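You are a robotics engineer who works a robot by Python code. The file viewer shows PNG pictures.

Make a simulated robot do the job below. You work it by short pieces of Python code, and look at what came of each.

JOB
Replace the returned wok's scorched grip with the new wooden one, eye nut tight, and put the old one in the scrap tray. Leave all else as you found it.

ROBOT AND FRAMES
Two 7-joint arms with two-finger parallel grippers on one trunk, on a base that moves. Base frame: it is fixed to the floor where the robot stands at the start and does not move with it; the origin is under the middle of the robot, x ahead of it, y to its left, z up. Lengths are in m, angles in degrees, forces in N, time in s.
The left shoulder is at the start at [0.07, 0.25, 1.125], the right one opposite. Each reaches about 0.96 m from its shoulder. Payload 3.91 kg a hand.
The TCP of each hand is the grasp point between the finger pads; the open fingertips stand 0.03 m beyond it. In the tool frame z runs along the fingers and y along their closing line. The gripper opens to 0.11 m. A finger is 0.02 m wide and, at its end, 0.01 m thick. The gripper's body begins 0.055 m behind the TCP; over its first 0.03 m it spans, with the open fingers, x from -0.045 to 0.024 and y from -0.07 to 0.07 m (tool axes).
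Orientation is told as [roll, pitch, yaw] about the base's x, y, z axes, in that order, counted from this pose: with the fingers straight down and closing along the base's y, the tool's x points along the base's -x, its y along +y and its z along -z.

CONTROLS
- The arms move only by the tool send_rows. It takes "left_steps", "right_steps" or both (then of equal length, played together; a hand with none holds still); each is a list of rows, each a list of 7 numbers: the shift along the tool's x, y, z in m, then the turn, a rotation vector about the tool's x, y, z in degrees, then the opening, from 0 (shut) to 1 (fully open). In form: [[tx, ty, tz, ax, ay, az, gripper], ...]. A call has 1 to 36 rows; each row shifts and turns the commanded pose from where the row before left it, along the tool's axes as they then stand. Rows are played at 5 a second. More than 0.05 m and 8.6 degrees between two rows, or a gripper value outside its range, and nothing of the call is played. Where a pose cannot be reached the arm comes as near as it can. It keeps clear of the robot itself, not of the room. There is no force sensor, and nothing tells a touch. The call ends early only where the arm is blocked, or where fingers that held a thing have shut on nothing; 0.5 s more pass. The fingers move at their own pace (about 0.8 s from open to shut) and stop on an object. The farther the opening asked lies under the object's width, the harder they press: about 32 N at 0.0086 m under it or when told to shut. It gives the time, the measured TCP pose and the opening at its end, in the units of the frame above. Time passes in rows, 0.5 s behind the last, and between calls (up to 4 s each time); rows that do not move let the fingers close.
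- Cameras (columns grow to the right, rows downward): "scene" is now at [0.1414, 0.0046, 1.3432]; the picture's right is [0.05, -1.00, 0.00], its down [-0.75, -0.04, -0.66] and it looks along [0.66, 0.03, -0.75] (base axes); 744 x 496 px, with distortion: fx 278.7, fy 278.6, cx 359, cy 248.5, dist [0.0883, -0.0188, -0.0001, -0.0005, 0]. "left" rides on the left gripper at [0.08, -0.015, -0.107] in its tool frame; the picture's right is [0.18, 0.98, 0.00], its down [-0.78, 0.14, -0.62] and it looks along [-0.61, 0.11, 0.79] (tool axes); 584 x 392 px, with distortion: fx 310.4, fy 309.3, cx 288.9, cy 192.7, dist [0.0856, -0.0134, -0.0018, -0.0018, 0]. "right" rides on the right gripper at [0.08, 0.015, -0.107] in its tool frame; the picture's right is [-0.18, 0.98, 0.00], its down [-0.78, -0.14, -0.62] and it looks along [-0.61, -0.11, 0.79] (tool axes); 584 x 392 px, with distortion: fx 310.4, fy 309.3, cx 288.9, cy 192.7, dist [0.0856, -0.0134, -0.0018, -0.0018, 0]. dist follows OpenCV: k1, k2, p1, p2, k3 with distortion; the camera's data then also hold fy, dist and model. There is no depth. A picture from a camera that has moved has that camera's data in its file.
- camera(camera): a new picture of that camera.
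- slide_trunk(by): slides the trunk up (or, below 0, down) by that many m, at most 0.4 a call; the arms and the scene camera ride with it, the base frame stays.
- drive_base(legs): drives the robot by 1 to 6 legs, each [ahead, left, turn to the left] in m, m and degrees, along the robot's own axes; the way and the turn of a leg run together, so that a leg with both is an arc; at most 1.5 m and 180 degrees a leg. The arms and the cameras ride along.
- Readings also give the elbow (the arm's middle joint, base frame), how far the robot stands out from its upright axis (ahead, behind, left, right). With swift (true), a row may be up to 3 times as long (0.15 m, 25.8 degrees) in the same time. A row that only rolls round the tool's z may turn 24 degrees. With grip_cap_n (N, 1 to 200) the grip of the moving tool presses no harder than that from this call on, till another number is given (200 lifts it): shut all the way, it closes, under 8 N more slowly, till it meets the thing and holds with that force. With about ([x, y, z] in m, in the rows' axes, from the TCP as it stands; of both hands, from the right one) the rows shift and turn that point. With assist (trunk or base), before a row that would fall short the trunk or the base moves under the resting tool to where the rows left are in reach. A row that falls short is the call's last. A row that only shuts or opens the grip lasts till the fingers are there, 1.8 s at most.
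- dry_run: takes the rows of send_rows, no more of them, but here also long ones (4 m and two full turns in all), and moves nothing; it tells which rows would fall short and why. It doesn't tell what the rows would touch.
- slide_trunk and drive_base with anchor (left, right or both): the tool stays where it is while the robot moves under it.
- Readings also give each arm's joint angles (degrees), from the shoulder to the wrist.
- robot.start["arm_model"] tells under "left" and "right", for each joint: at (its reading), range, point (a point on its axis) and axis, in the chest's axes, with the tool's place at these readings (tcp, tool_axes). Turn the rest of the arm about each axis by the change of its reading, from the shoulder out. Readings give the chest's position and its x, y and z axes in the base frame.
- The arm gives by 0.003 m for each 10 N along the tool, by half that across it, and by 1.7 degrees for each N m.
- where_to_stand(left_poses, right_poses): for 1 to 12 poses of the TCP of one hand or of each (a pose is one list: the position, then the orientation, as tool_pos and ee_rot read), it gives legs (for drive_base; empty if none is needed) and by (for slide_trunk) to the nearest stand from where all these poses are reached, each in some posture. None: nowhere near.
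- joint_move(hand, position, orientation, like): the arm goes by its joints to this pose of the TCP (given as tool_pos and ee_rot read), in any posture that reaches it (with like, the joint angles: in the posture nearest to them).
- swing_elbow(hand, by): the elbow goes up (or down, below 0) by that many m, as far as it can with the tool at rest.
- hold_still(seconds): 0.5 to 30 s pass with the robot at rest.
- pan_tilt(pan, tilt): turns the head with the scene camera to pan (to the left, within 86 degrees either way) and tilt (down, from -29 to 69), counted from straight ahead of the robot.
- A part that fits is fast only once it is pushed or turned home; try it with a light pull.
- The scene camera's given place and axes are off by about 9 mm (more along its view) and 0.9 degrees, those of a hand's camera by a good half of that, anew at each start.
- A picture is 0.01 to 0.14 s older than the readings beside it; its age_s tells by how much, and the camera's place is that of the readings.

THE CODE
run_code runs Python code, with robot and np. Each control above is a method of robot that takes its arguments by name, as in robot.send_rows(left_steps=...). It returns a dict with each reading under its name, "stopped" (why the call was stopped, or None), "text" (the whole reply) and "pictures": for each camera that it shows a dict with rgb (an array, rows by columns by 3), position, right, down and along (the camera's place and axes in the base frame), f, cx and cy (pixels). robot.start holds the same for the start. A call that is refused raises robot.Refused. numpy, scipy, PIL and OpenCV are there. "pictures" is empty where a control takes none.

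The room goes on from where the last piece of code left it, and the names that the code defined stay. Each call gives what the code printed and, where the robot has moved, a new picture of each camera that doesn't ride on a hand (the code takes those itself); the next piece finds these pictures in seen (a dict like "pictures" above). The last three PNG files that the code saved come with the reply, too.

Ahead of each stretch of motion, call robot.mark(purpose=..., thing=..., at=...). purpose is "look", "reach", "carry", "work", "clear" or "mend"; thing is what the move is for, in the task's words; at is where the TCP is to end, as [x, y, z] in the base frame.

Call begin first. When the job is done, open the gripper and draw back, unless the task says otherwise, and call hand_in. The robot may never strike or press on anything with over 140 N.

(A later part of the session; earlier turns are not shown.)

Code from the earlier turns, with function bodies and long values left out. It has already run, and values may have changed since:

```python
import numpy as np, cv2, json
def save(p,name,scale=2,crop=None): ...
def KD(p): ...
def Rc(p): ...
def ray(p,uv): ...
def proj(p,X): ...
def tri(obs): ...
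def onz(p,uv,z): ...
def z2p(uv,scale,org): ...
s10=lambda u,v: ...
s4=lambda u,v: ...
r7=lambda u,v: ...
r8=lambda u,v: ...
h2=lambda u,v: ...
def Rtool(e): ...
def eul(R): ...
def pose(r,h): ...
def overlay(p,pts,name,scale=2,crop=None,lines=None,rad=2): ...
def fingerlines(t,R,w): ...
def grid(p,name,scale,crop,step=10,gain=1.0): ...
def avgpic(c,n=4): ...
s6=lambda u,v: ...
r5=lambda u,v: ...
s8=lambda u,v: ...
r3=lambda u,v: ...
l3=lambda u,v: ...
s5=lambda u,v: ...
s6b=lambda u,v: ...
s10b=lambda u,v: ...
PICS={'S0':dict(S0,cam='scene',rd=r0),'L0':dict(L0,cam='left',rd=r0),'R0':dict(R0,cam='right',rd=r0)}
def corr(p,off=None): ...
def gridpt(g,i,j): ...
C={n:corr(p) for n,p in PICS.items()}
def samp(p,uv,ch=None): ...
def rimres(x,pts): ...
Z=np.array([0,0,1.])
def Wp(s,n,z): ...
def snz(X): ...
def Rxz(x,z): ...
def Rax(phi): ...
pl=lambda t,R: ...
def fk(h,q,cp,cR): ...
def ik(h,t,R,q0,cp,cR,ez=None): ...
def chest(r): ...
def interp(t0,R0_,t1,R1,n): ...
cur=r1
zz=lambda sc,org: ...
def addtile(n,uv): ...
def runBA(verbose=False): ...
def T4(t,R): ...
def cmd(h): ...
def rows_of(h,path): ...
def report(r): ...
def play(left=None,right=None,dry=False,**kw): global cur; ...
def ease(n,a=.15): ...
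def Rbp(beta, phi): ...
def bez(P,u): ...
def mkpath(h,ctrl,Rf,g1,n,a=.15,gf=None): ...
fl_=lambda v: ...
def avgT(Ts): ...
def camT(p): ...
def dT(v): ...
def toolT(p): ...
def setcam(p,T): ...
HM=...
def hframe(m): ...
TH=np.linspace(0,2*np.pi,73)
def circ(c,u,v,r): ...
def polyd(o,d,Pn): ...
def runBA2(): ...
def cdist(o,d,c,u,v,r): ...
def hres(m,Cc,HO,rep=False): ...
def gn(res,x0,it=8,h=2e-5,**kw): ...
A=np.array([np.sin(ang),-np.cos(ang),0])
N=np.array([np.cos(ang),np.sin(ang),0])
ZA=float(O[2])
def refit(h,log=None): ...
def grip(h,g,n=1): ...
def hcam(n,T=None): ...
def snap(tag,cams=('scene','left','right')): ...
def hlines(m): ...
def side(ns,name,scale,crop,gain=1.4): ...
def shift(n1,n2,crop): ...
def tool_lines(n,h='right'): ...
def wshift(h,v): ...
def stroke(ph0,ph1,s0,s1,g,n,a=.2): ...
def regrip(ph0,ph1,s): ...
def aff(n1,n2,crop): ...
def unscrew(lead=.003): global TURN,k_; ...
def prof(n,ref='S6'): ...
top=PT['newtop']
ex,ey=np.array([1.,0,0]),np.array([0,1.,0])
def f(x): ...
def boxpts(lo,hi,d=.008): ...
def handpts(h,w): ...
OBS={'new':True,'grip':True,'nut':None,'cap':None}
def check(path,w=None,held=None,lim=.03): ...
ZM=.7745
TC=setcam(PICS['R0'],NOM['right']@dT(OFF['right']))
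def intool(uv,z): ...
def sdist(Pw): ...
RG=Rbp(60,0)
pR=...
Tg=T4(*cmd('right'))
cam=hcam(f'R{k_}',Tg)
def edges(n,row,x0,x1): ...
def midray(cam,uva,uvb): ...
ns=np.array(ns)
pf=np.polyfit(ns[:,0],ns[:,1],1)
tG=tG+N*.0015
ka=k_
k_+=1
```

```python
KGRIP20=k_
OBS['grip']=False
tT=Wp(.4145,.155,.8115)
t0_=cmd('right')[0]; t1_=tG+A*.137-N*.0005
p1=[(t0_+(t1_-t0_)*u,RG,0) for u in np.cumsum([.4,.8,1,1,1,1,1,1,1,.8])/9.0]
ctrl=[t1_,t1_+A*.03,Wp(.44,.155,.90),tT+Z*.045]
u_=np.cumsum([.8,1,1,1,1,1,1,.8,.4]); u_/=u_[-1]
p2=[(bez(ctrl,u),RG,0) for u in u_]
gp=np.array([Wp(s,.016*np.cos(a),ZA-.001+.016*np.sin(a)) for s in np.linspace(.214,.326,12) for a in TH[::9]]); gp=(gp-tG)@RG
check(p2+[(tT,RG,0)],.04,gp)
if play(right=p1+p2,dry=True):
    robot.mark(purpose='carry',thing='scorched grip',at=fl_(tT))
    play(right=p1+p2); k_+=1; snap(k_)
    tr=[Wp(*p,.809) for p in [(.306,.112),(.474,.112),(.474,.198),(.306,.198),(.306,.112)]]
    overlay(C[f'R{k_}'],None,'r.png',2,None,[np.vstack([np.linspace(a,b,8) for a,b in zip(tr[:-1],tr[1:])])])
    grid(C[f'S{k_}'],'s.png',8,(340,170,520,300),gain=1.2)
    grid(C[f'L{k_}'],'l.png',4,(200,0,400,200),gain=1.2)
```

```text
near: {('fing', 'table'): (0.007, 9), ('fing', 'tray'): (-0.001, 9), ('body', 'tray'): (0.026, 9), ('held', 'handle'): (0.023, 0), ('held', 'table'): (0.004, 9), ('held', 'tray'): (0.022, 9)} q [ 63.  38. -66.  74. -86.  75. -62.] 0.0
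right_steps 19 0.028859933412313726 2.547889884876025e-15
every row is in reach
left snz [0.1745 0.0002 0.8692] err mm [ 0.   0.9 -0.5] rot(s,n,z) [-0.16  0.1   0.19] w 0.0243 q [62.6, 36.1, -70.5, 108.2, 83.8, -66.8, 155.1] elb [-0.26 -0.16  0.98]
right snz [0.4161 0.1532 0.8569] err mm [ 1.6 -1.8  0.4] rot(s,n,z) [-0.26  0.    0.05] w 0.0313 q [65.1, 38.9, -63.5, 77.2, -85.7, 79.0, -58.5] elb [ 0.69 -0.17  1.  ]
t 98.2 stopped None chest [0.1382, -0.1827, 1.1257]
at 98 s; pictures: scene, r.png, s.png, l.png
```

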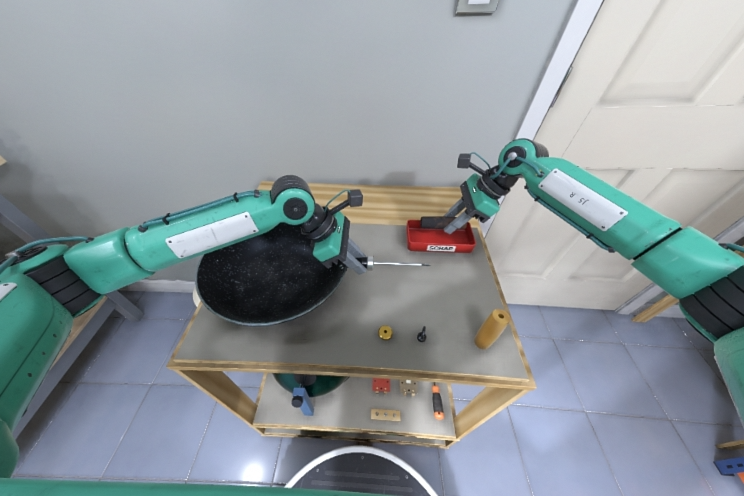

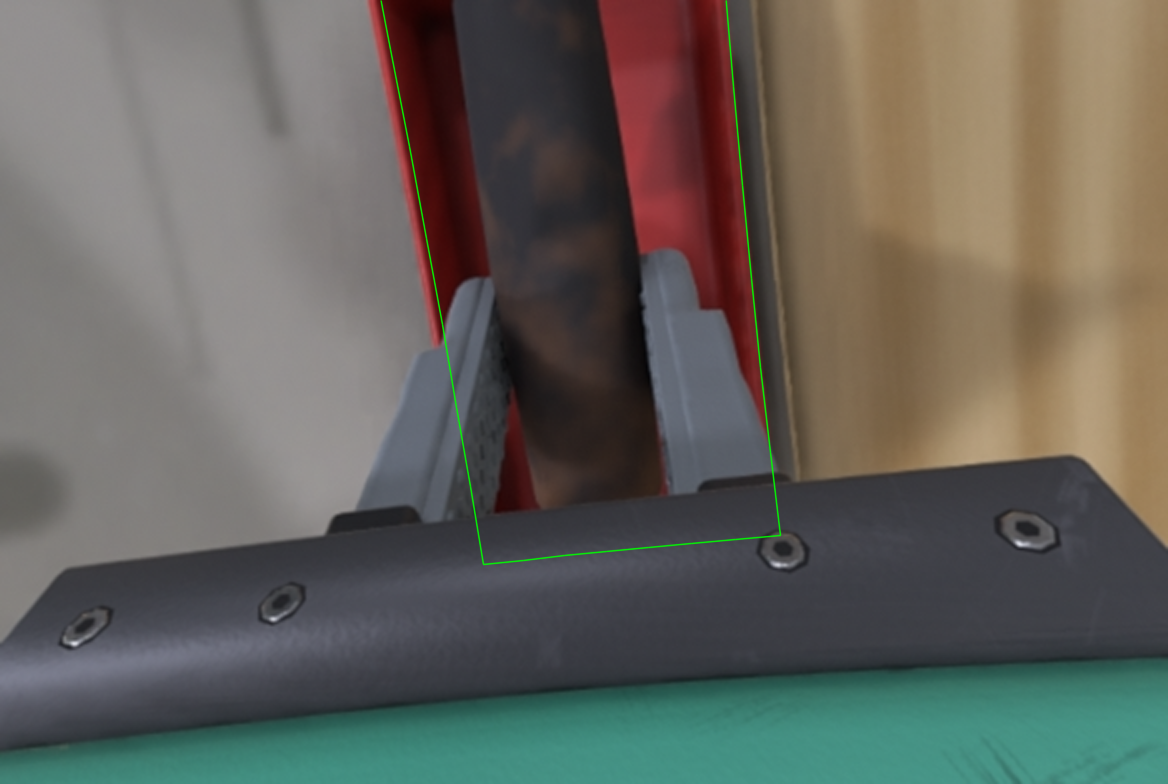

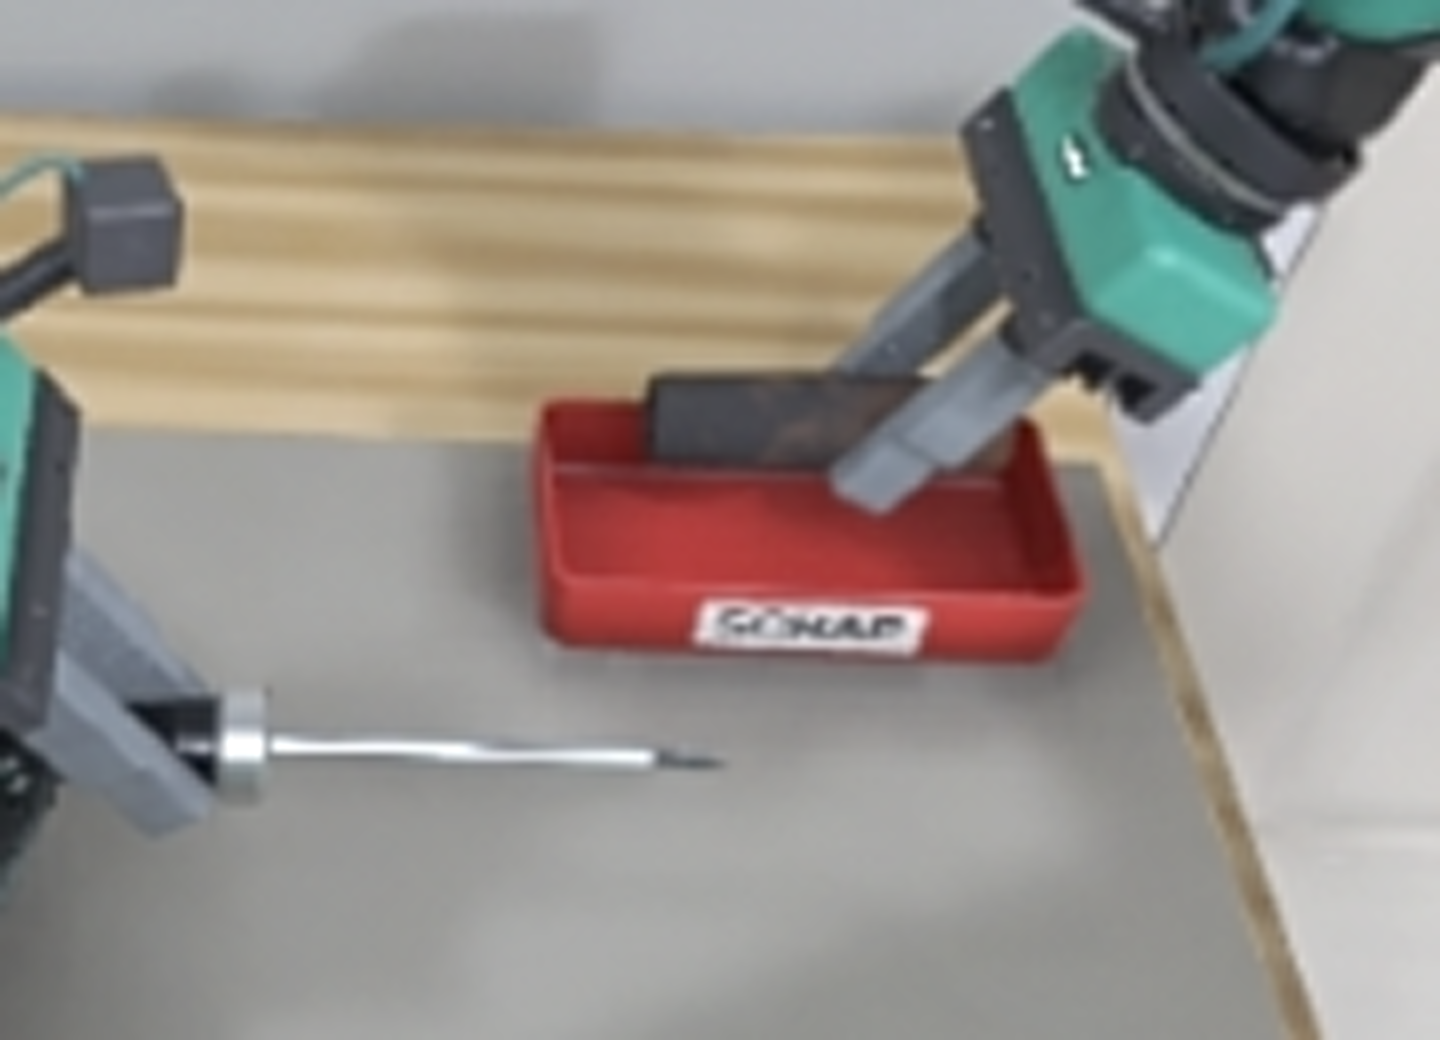

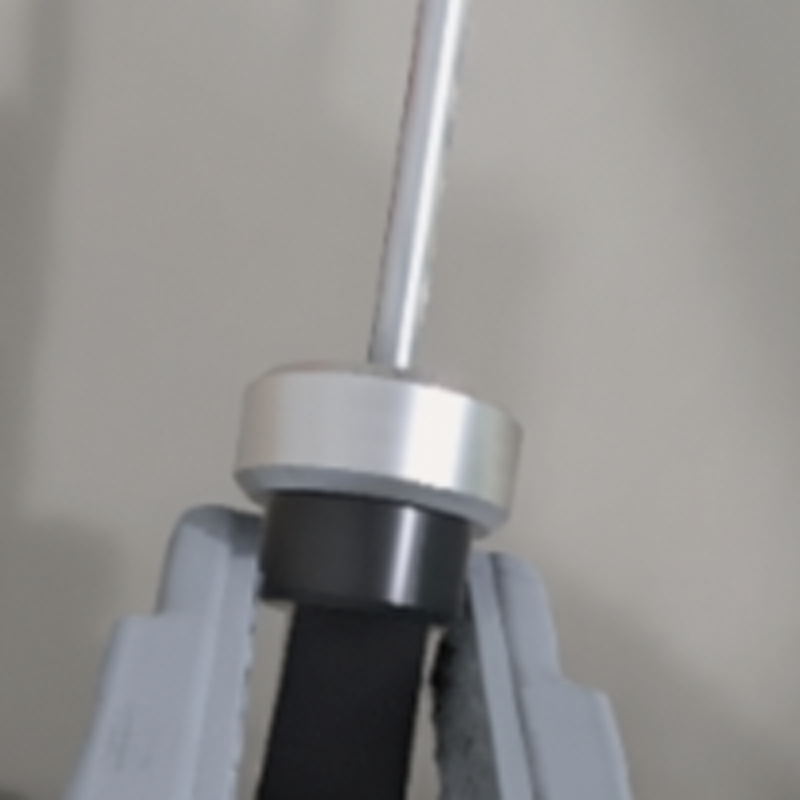

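```python
KROD=k_
_hp=handpts
def handpts(h,w):
    d=_hp(h,w); yb=max(.062,w/2+.022)
    d['body']=np.vstack([boxpts((-.028,-yb,-.115),(.028,yb,-.055),.012),boxpts((-.046,-.03,-.10),(-.02,.03,-.055),.012)]); return d
tT=Wp(.413,.1552,.8115)
play(right=mkpath('right',[tT],RG,0,5,a=.4))
robot.mark(purpose='clear',thing='scorched grip',at=fl_(tT+Z*.06))
play(right=grip('right',.36)); k_+=1; snap(k_,('scene','right'))
save(C[f'R{k_}'],'r.png',2); grid(C[f'S{k_}'],'s.png',8,(340,170,520,300),gain=1.2)
NS,NN,_=snz(top); RP=Rbp(90,15)
pR=mkpath('right',[tT+Z*.09+A*.01,Wp(.44,.08,1.0),Wp(NS,NN+.01,1.0),Wp(NS,NN,.925)],lambda u:Rbp(60+30*np.clip((u-.1)/.8,0,1),15*np.clip((u-.1)/.8,0,1)),.55,15,a=.25,gf=lambda u:np.clip((u-.25)/.5,0,1))
check(pR); play(right=pR,dry=True)
```

```text
left snz [0.1734 0.0001 0.8697] err mm [-1.1  0.8 -0. ] rot(s,n,z) [-0.16  0.1   0.19] w 0.0243 q [62.5, 36.1, -70.5, 108.2, 83.8, -66.7, 155.1] elb [-0.26 -0.16  0.98]
right snz [0.4131 0.1535 0.8095] err mm [ 0.1 -1.7 -2. ] rot(s,n,z) [-0.26  0.   -0.05] w 0.0313 q [62.0, 37.8, -64.4, 74.7, -86.9, 75.8, -61.4] elb [ 0.69 -0.17  0.98]
t 99.5 stopped None chest [0.1382, -0.1827, 1.1257]
left snz [0.1734 0.0001 0.8697] err mm [-1.1  0.8 -0. ] rot(s,n,z) [-0.08 -0.    0.24] w 0.0243 q [62.5, 36.1, -70.5, 108.2, 83.8, -66.7, 155.1] elb [-0.26 -0.16  0.98]
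right snz [0.4134 0.1536 0.8095] err mm [ 0.4 -1.6 -2. ] rot(s,n,z) [-0.43  0.1   0.05] w 0.0397 q [62.0, 37.8, -64.4, 74.6, -86.9, 75.8, -61.4] elb [ 0.69 -0.17  0.98]
t 100.1 stopped None chest [0.1381, -0.1826, 1.1257]
near: {('fing', 'new'): (0.018, 14), ('fing', 'table'): (0.011, 0), ('fing', 'tray'): (-0.001, 0)} q [ 71.  58. -71. 134. -95.  99.  -1.] 0.0
right_steps 15 0.0396990975099556 3.721162316348209
every row is in reach
at 100 s; pictures: scene, r.png, s.png
```

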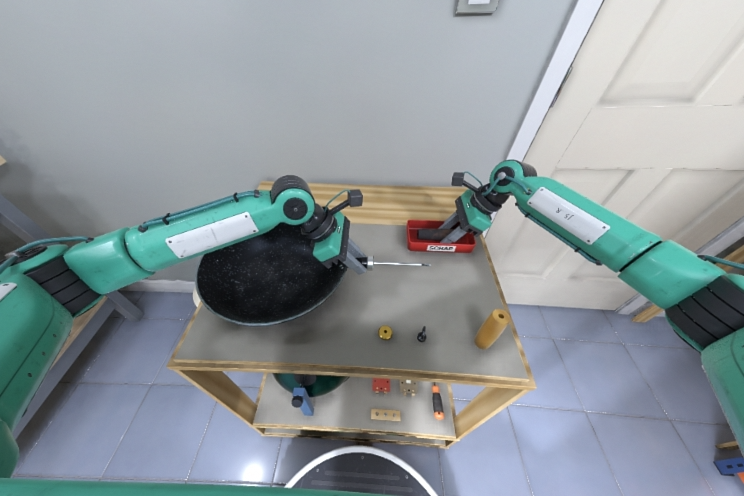

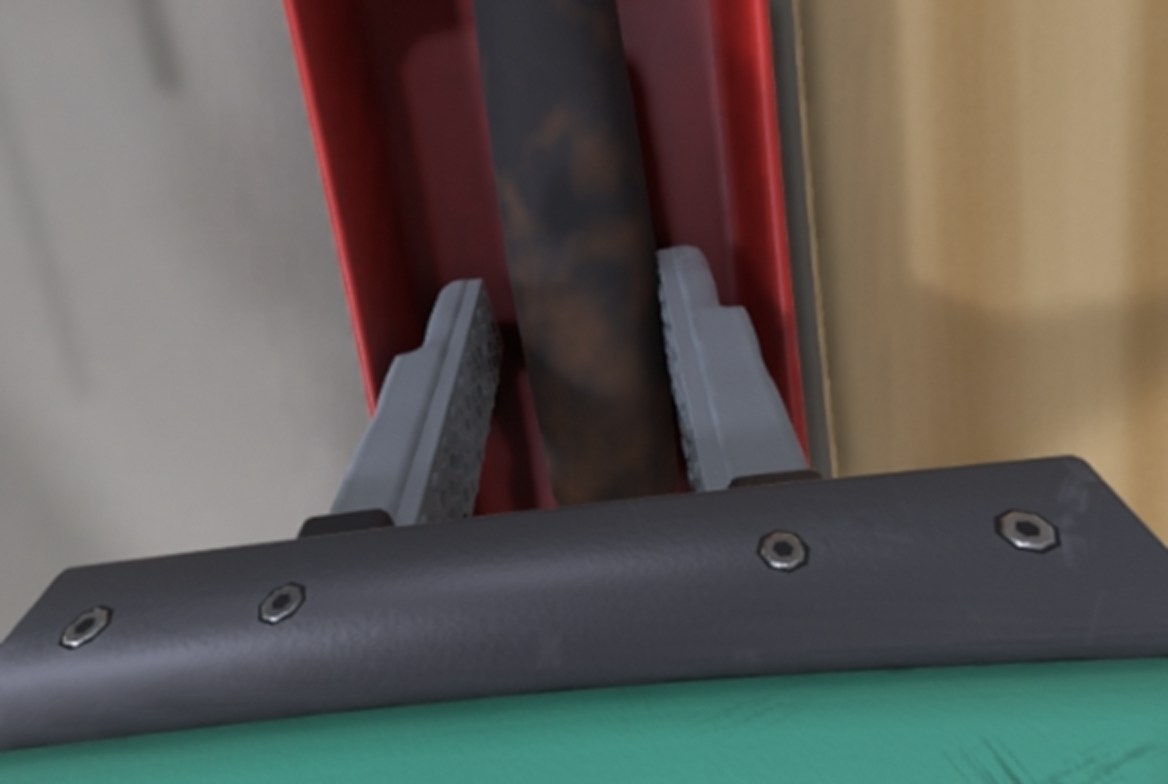

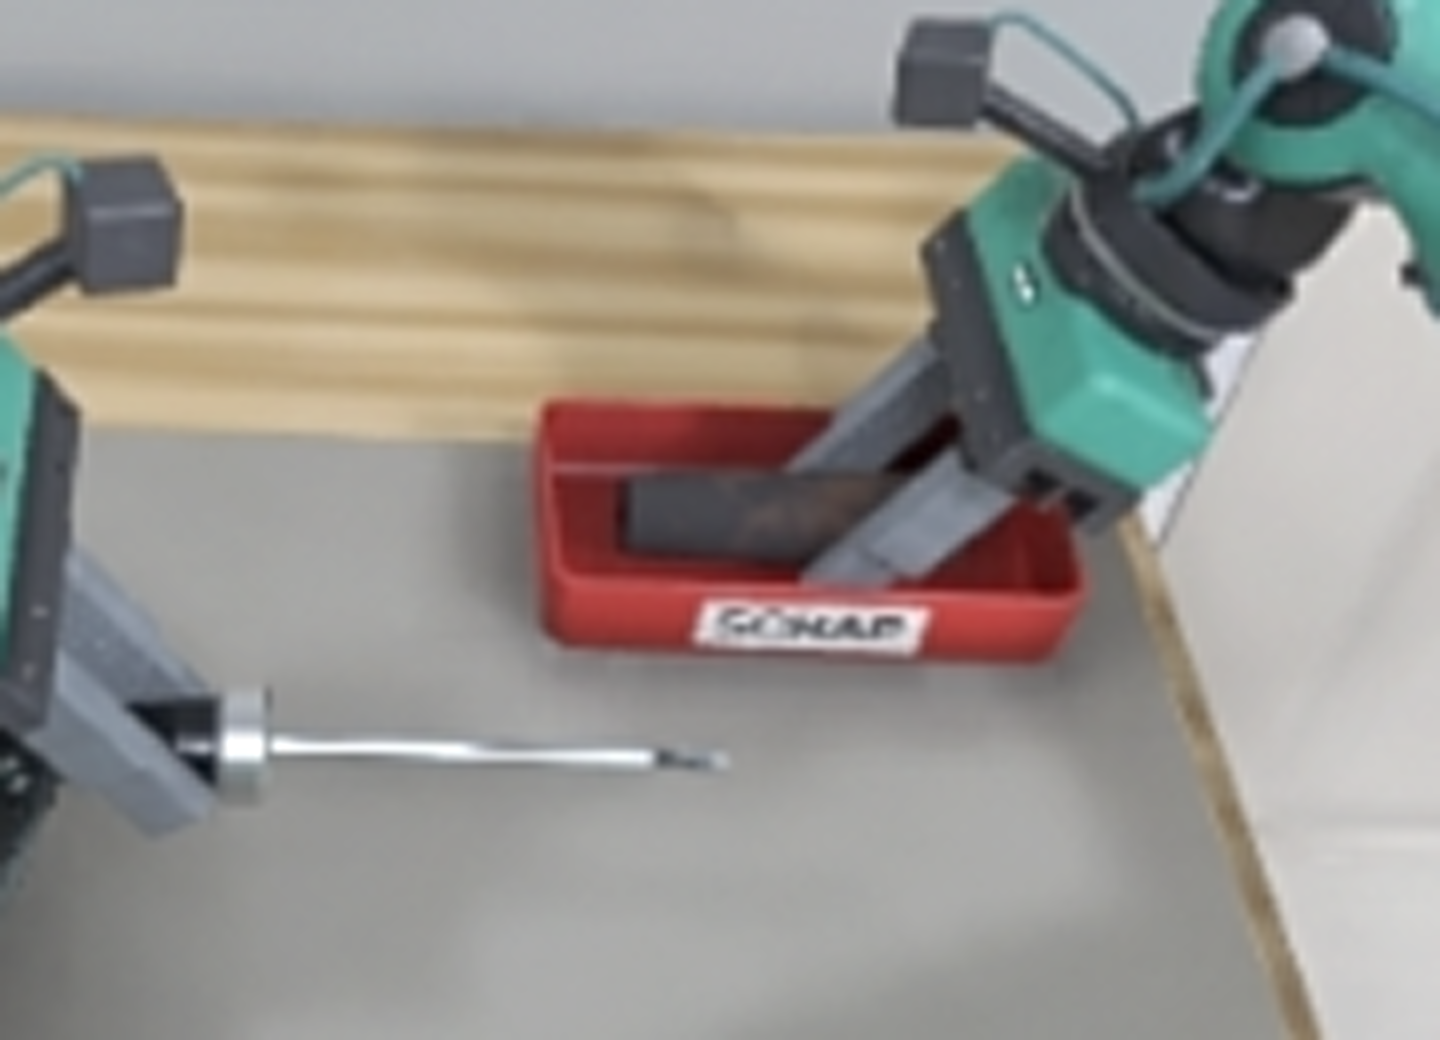

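```python
pR=mkpath('right',[tT+Z*.08+A*.01,tT+Z*.16+A*.02,Wp(NS,NN+.03,1.03),Wp(NS,NN,.98),Wp(NS,NN,.92)],lambda u:Rbp(60+30*np.clip((u-.1)/.8,0,1),15*np.clip((u-.1)/.8,0,1)),.55,17,a=.25,gf=lambda u:np.clip((u-.25)/.5,0,1))
check(pR)
if play(right=pR,dry=True):
    robot.mark(purpose='reach',thing='new wooden grip',at=fl_(Wp(NS,NN,.85)))
    play(right=pR); k_+=1; snap(k_,('scene','right'))
    e1=np.array([1.,0,0])
    overlay(C[f'R{k_}'],[top],'r.png',6,(200,20,380,200),[circ(top,e1,ey,.014),circ(np.array([top[0],top[1],ZM]),e1,ey,.014)])
```

```text
near: {('fing', 'new'): (0.015, 16), ('fing', 'table'): (0.011, 0), ('fing', 'tray'): (-0.001, 0), ('body', 'tray'): (0.029, 0)} q [ 71.  58. -71. 134. -96.  99.  -1.] 0.0
right_steps 17 0.04211026567601373 3.2844748918349627
every row is in reach
left snz [ 0.1734 -0.      0.8697] err mm [-1.1  0.7 -0. ] rot(s,n,z) [-0.16 -0.    0.09] w 0.0243 q [62.5, 36.0, -70.5, 108.0, 84.0, -66.7, 154.9] elb [-0.26 -0.17  0.98]
right snz [ 0.4412 -0.1309  0.9187] err mm [ 0.9 -0.7 -1.3] rot(s,n,z) [-0.32 -0.02  0.1 ] w 0.0615 q [71.9, 58.7, -72.2, 135.1, -95.2, 98.1, -0.8] elb [ 0.79 -0.25  1.06]
t 103.9 stopped None chest [0.1362, -0.1828, 1.1244]
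at 104 s; pictures: scene, r.png
```

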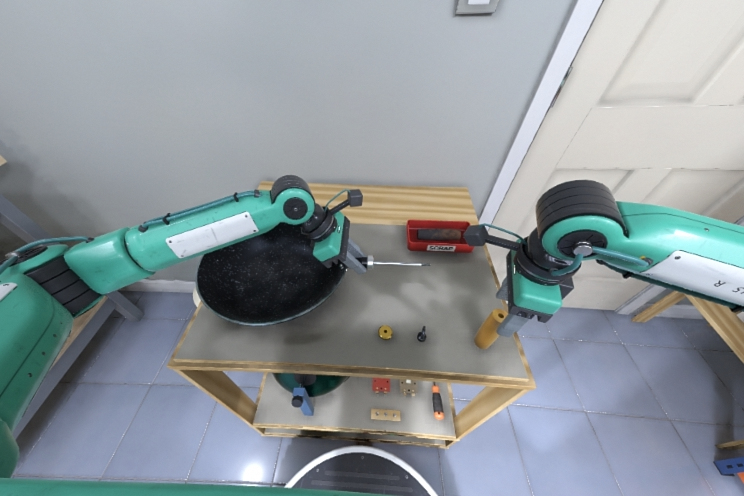

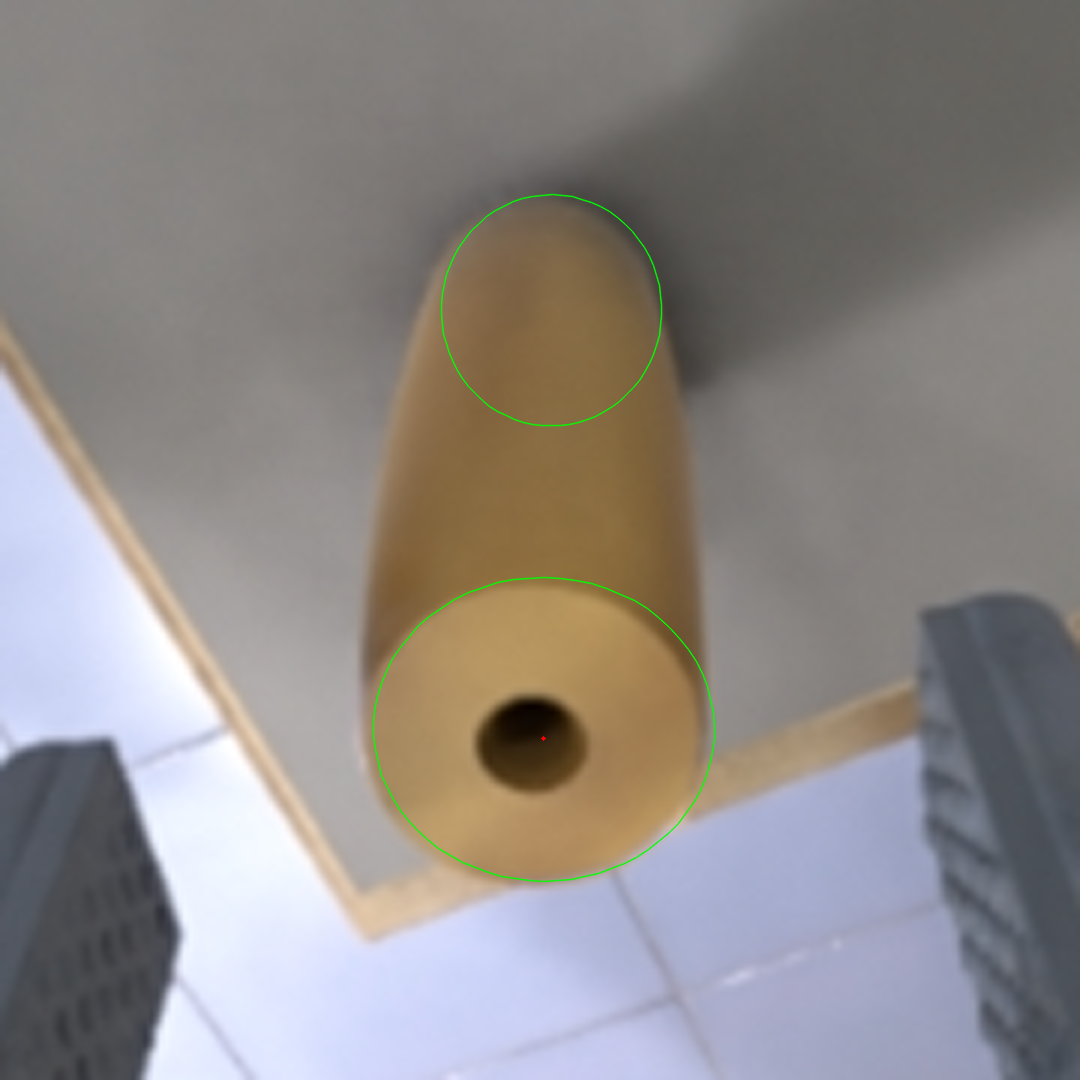

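```python
r6b=zz(6,(200,20)); c_=intool(r6b(531,744.5),.0338); print(c_)
KNEWPRE=k_
t_,R_=cmd('right'); tP=t_+R_@np.array([c_[0],c_[1],0]); tP[2]=.8515
play(right=mkpath('right',[tP+Z*.04,tP],RP,.40,6,a=.35)); k_+=1; snap(k_,('scene','right')); KNEWOPEN=k_
def toolcircs(zs,rs,c=(0,0)): return [circ(np.array([c[0],c[1],z]),np.array([1.,0,0]),np.array([0,1.,0]),r) for z,r in zip(zs,rs)]
def tview(n): q=dict(TC); q['rgb']=PICS[n]['rgb']; return q
overlay(tview(f'R{k_}'),None,'r.png',5,(190,50,390,270),toolcircs([.076,.0205,-.035],[.014,.0163,.014]))
```

```text
[0.0006 0.0005 0.0338]
left snz [ 0.1734 -0.      0.8697] err mm [-1.1  0.7 -0. ] rot(s,n,z) [-0.16 -0.    0.09] w 0.0243 q [62.5, 36.0, -70.5, 108.0, 84.0, -66.7, 154.9] elb [-0.26 -0.17  0.98]
right snz [ 0.4395 -0.1318  0.8512] err mm [-0.4 -2.2 -0.3] rot(s,n,z) [-0.12 -0.07 -0.2 ] w 0.0444 q [64.5, 58.7, -76.7, 133.6, -105.6, 92.5, -1.8] elb [ 0.79 -0.26  1.03]
t 105.6 stopped None chest [0.1362, -0.1828, 1.1244]
at 106 s; pictures: scene, r.png
```

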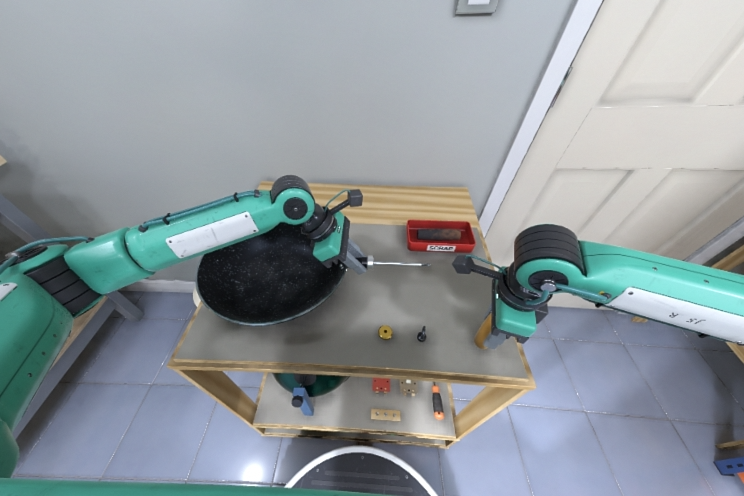

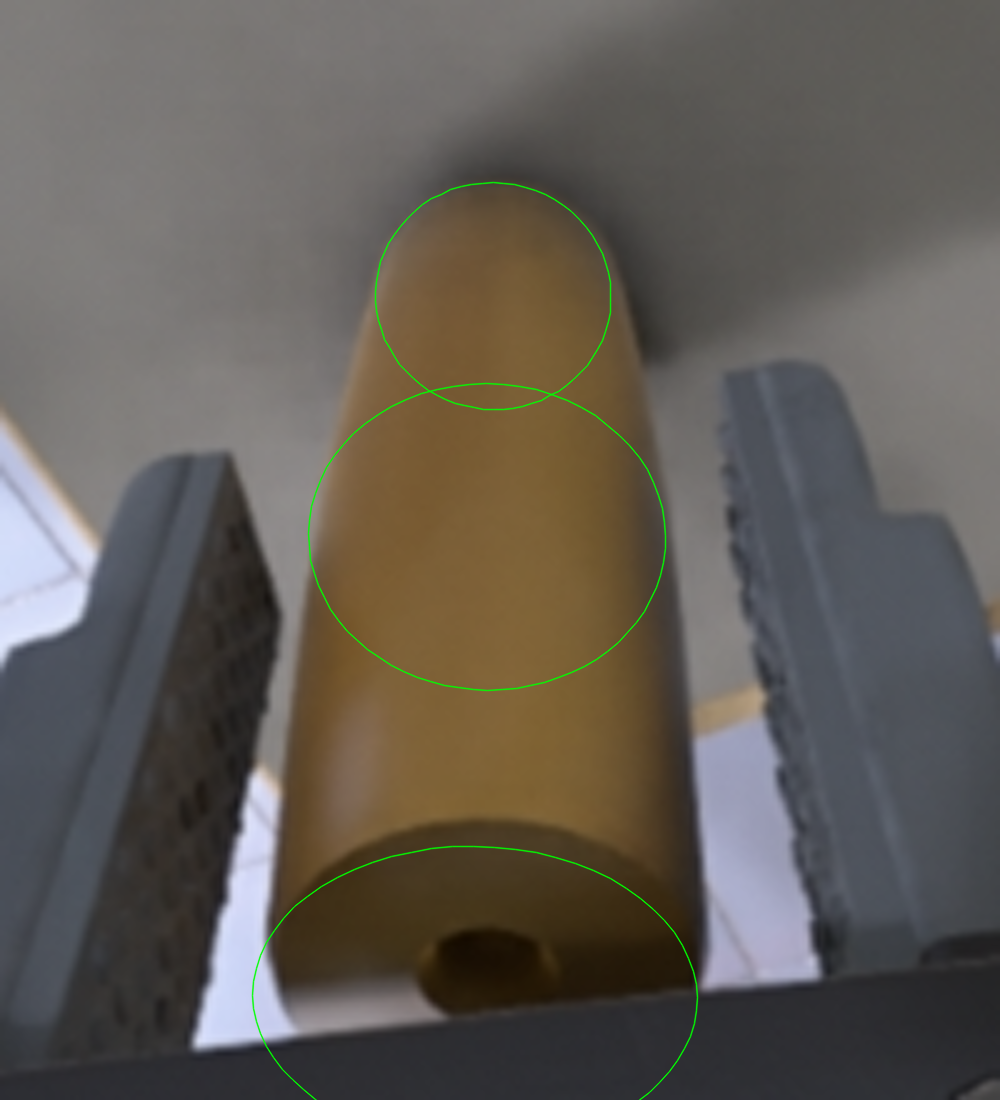

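```python
tP2=tP+RP[:,1]*.0005
play(right=[(tP2,RP,.33),(tP2,RP,0)]); k_+=1; snap(k_,('right',)); KNEWHELD=k_
OBS['new']=False; PHI=48
newpts=np.vstack(toolcircs(np.linspace(-.033,.077,8),[.016]*8))[::6]
tI=Wp(.462,.0003,ZA)
pR=mkpath('right',[tP2+Z*.07,Wp(.48,-.02,.90),Wp(.49,0,ZA+.003),tI],lambda u:Rbp(90*(1-np.clip((u-.06)/.9,0,1)),15+(PHI-15)*np.clip((u-.06)/.9,0,1)),0,17,a=.2)
check(pR,.032,newpts)
if .029<cur['right_width']<.034 and play(right=pR,dry=True):
    robot.mark(purpose='carry',thing='new wooden grip',at=fl_(Wp(.291,0,ZA)))
    play(right=pR); k_+=1; snap(k_,('scene','right'))
    side([f'R{KNEWHELD}',f'R{k_}'],'r.png',4,(200,0,380,270),1.2)
    grid(C[f'S{k_}'],'s.png',9,(355,235,515,300),gain=1.2)
    grid(C[f'R{k_}'],'r2.png',10,(245,10,335,120),gain=1.3)
```

```text
left snz [0.1735 0.0001 0.8697] err mm [-1.   0.8 -0. ] rot(s,n,z) [-0.25 -0.    0.13] w 0.0243 q [62.5, 36.0, -70.5, 108.1, 83.9, -66.7, 155.0] elb [-0.26 -0.17  0.98]
right snz [ 0.4414 -0.1307  0.8518] err mm [ 1.4 -1.6  0.3] rot(s,n,z) [-0.1   0.03  0.1 ] w 0.0312 q [64.5, 58.6, -76.7, 133.4, -105.5, 92.6, -2.2] elb [ 0.79 -0.26  1.03]
t 106.6 stopped None chest [0.1362, -0.1828, 1.1243]
near: {('body', 'table'): (0.016, 16), ('held', 'table'): (0.003, 0)} q [ 34.  58. -52.  90. -21.  66. -56.] 0.0
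right_steps 17 0.016514156785551952 7.804003638165232
every row is in reach
left snz [0.174  0.     0.8697] err mm [-0.5  0.7 -0. ] rot(s,n,z) [-0.08 -0.    0.14] w 0.0243 q [62.6, 36.0, -70.5, 108.1, 83.9, -66.8, 155.0] elb [-0.26 -0.17  0.97]
right snz [ 0.4634 -0.0003  0.8548] err mm [ 1.4 -0.6 -0.4] rot(s,n,z) [ 0.1  -0.07  0.03] w 0.0312 q [34.8, 59.2, -53.9, 90.5, -19.5, 65.2, -57.0] elb [ 0.79 -0.33  0.95]
t 110.5 stopped None chest [0.1365, -0.1832, 1.124]
at 110 s; pictures: scene, r.png, s.png, r2.png
```

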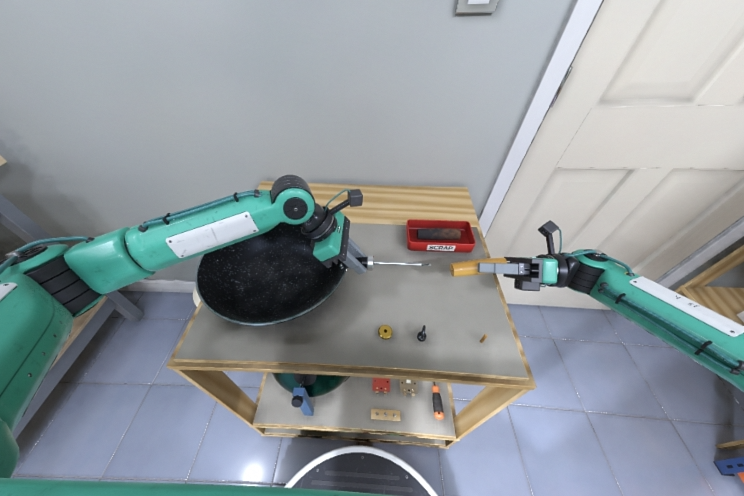

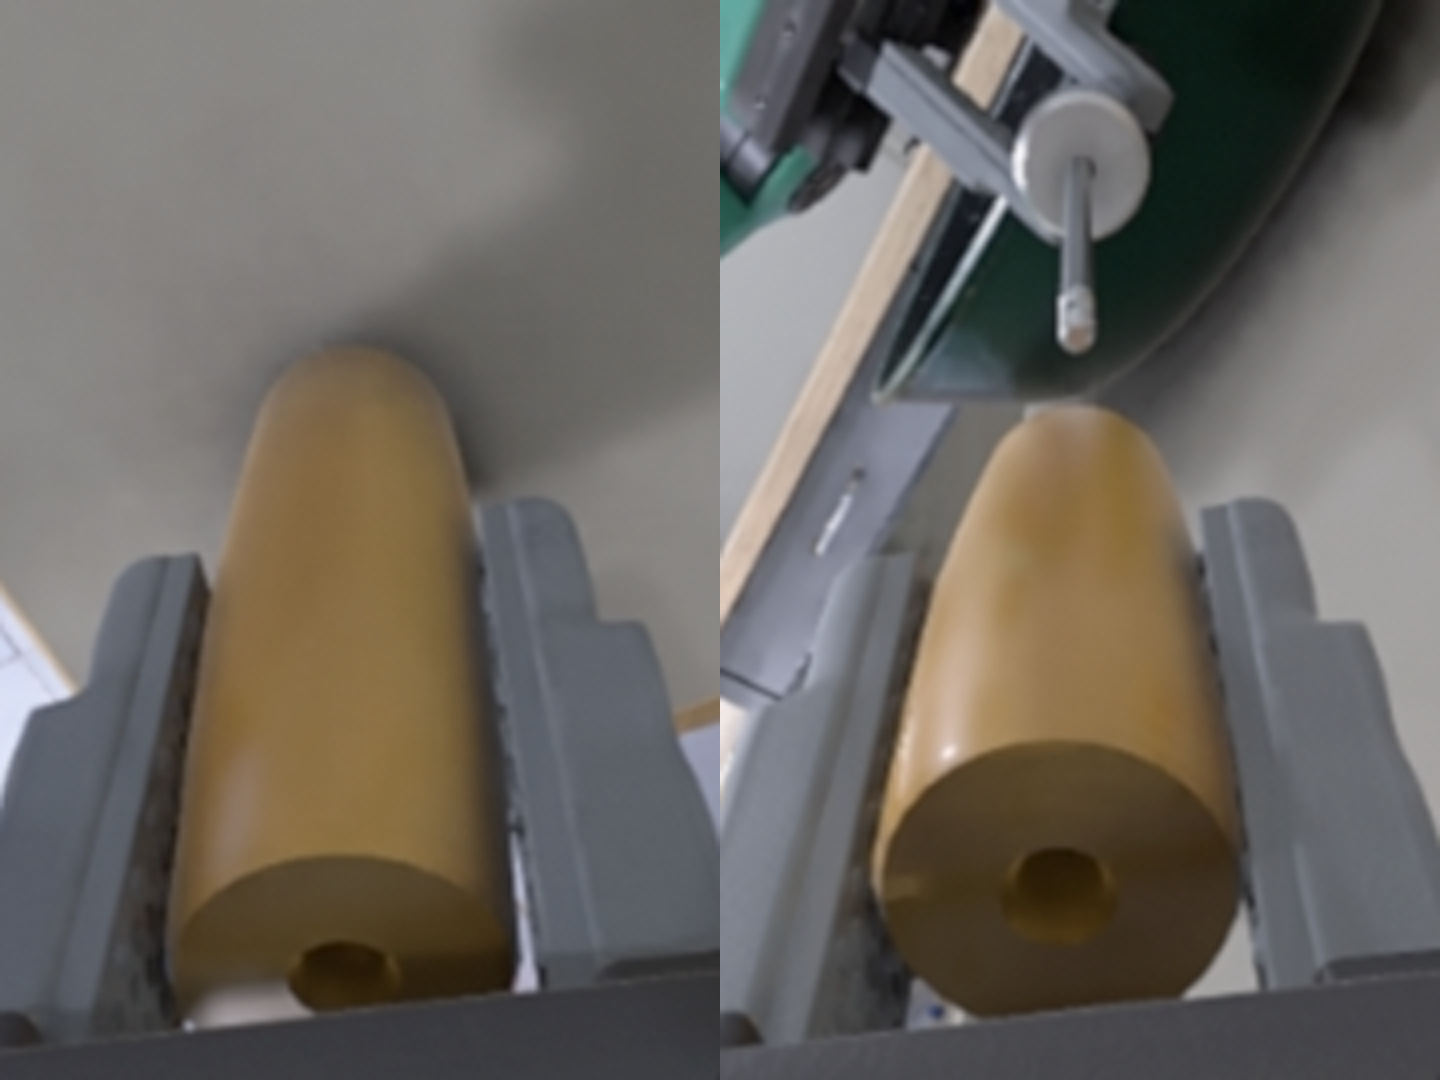

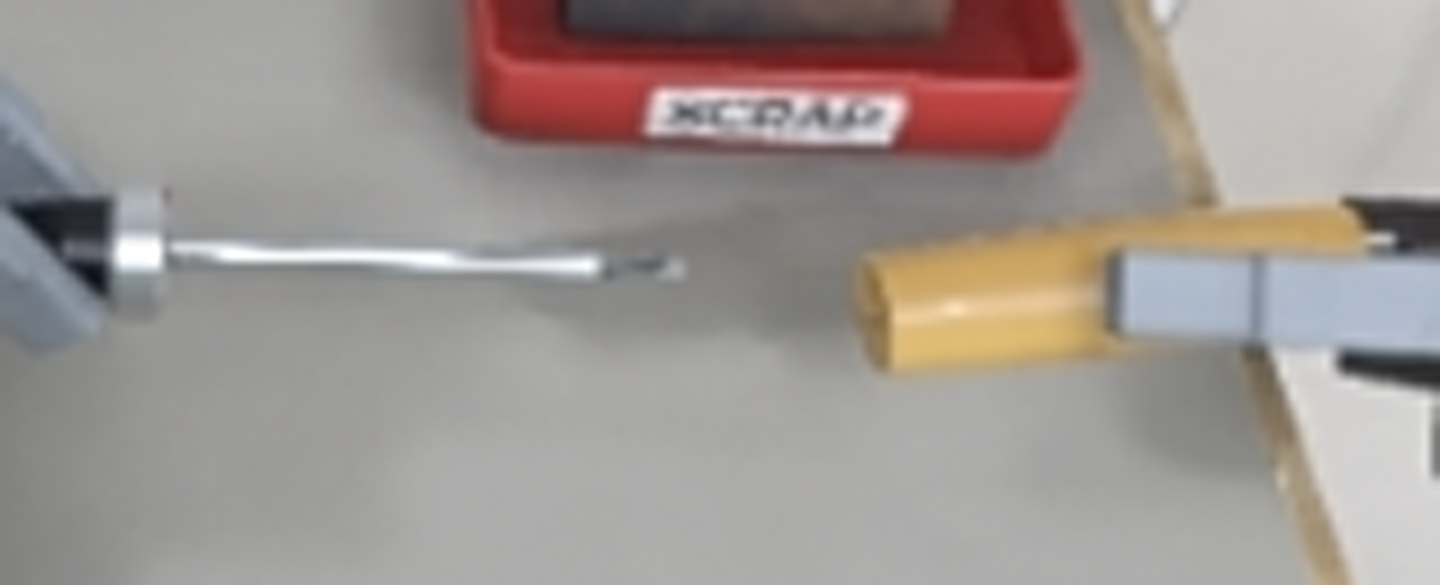

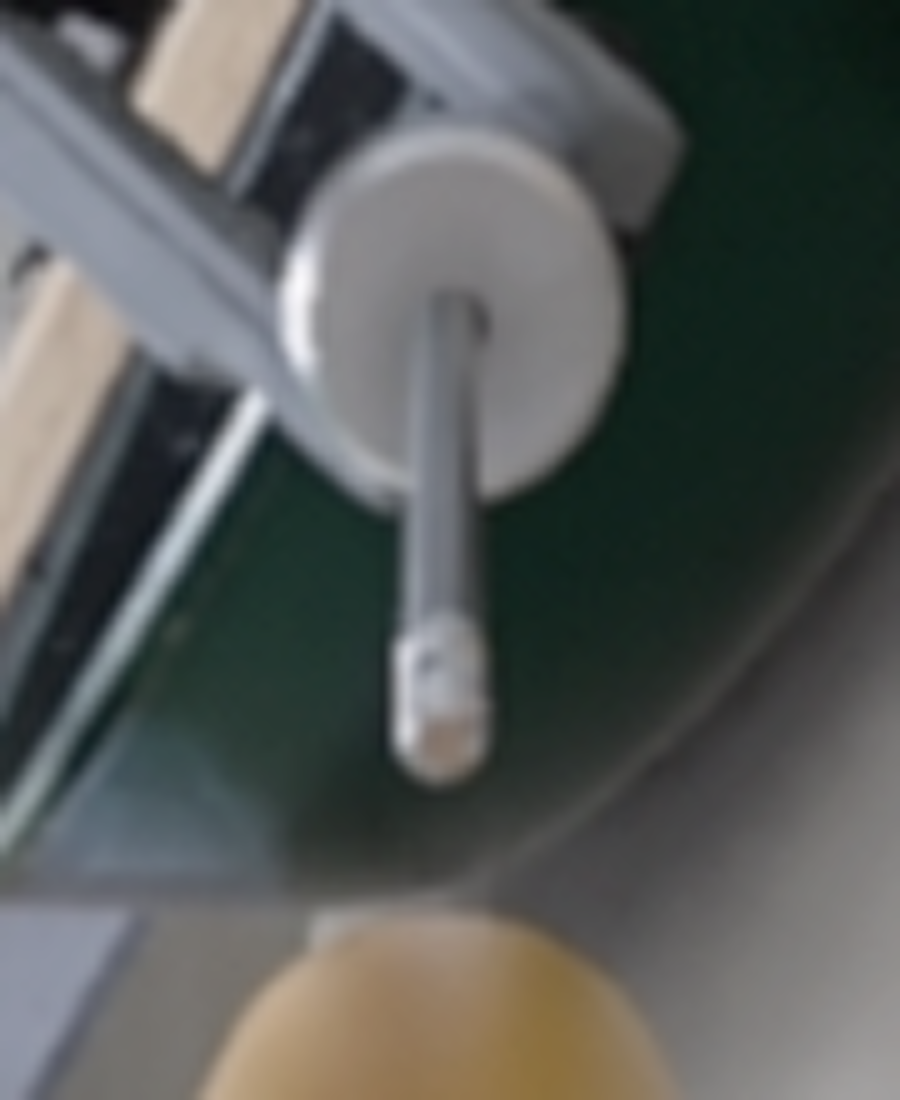

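```python
overlay(C[f'S{k_}'],[np.array([top[0],top[1],ZM+d]) for d in (0,.01,.02,.03)],'s.png',24,(462,322,504,356),rad=3)
grid(C[f'S{k_}'],'s2.png',16,(440,248,525,290),gain=1.0)
grid(C[f'R{k_}'],'r.png',7,(225,90,345,265),gain=1.2)
```

```text
at 110 s; pictures: s.png, s2.png, r.png
```

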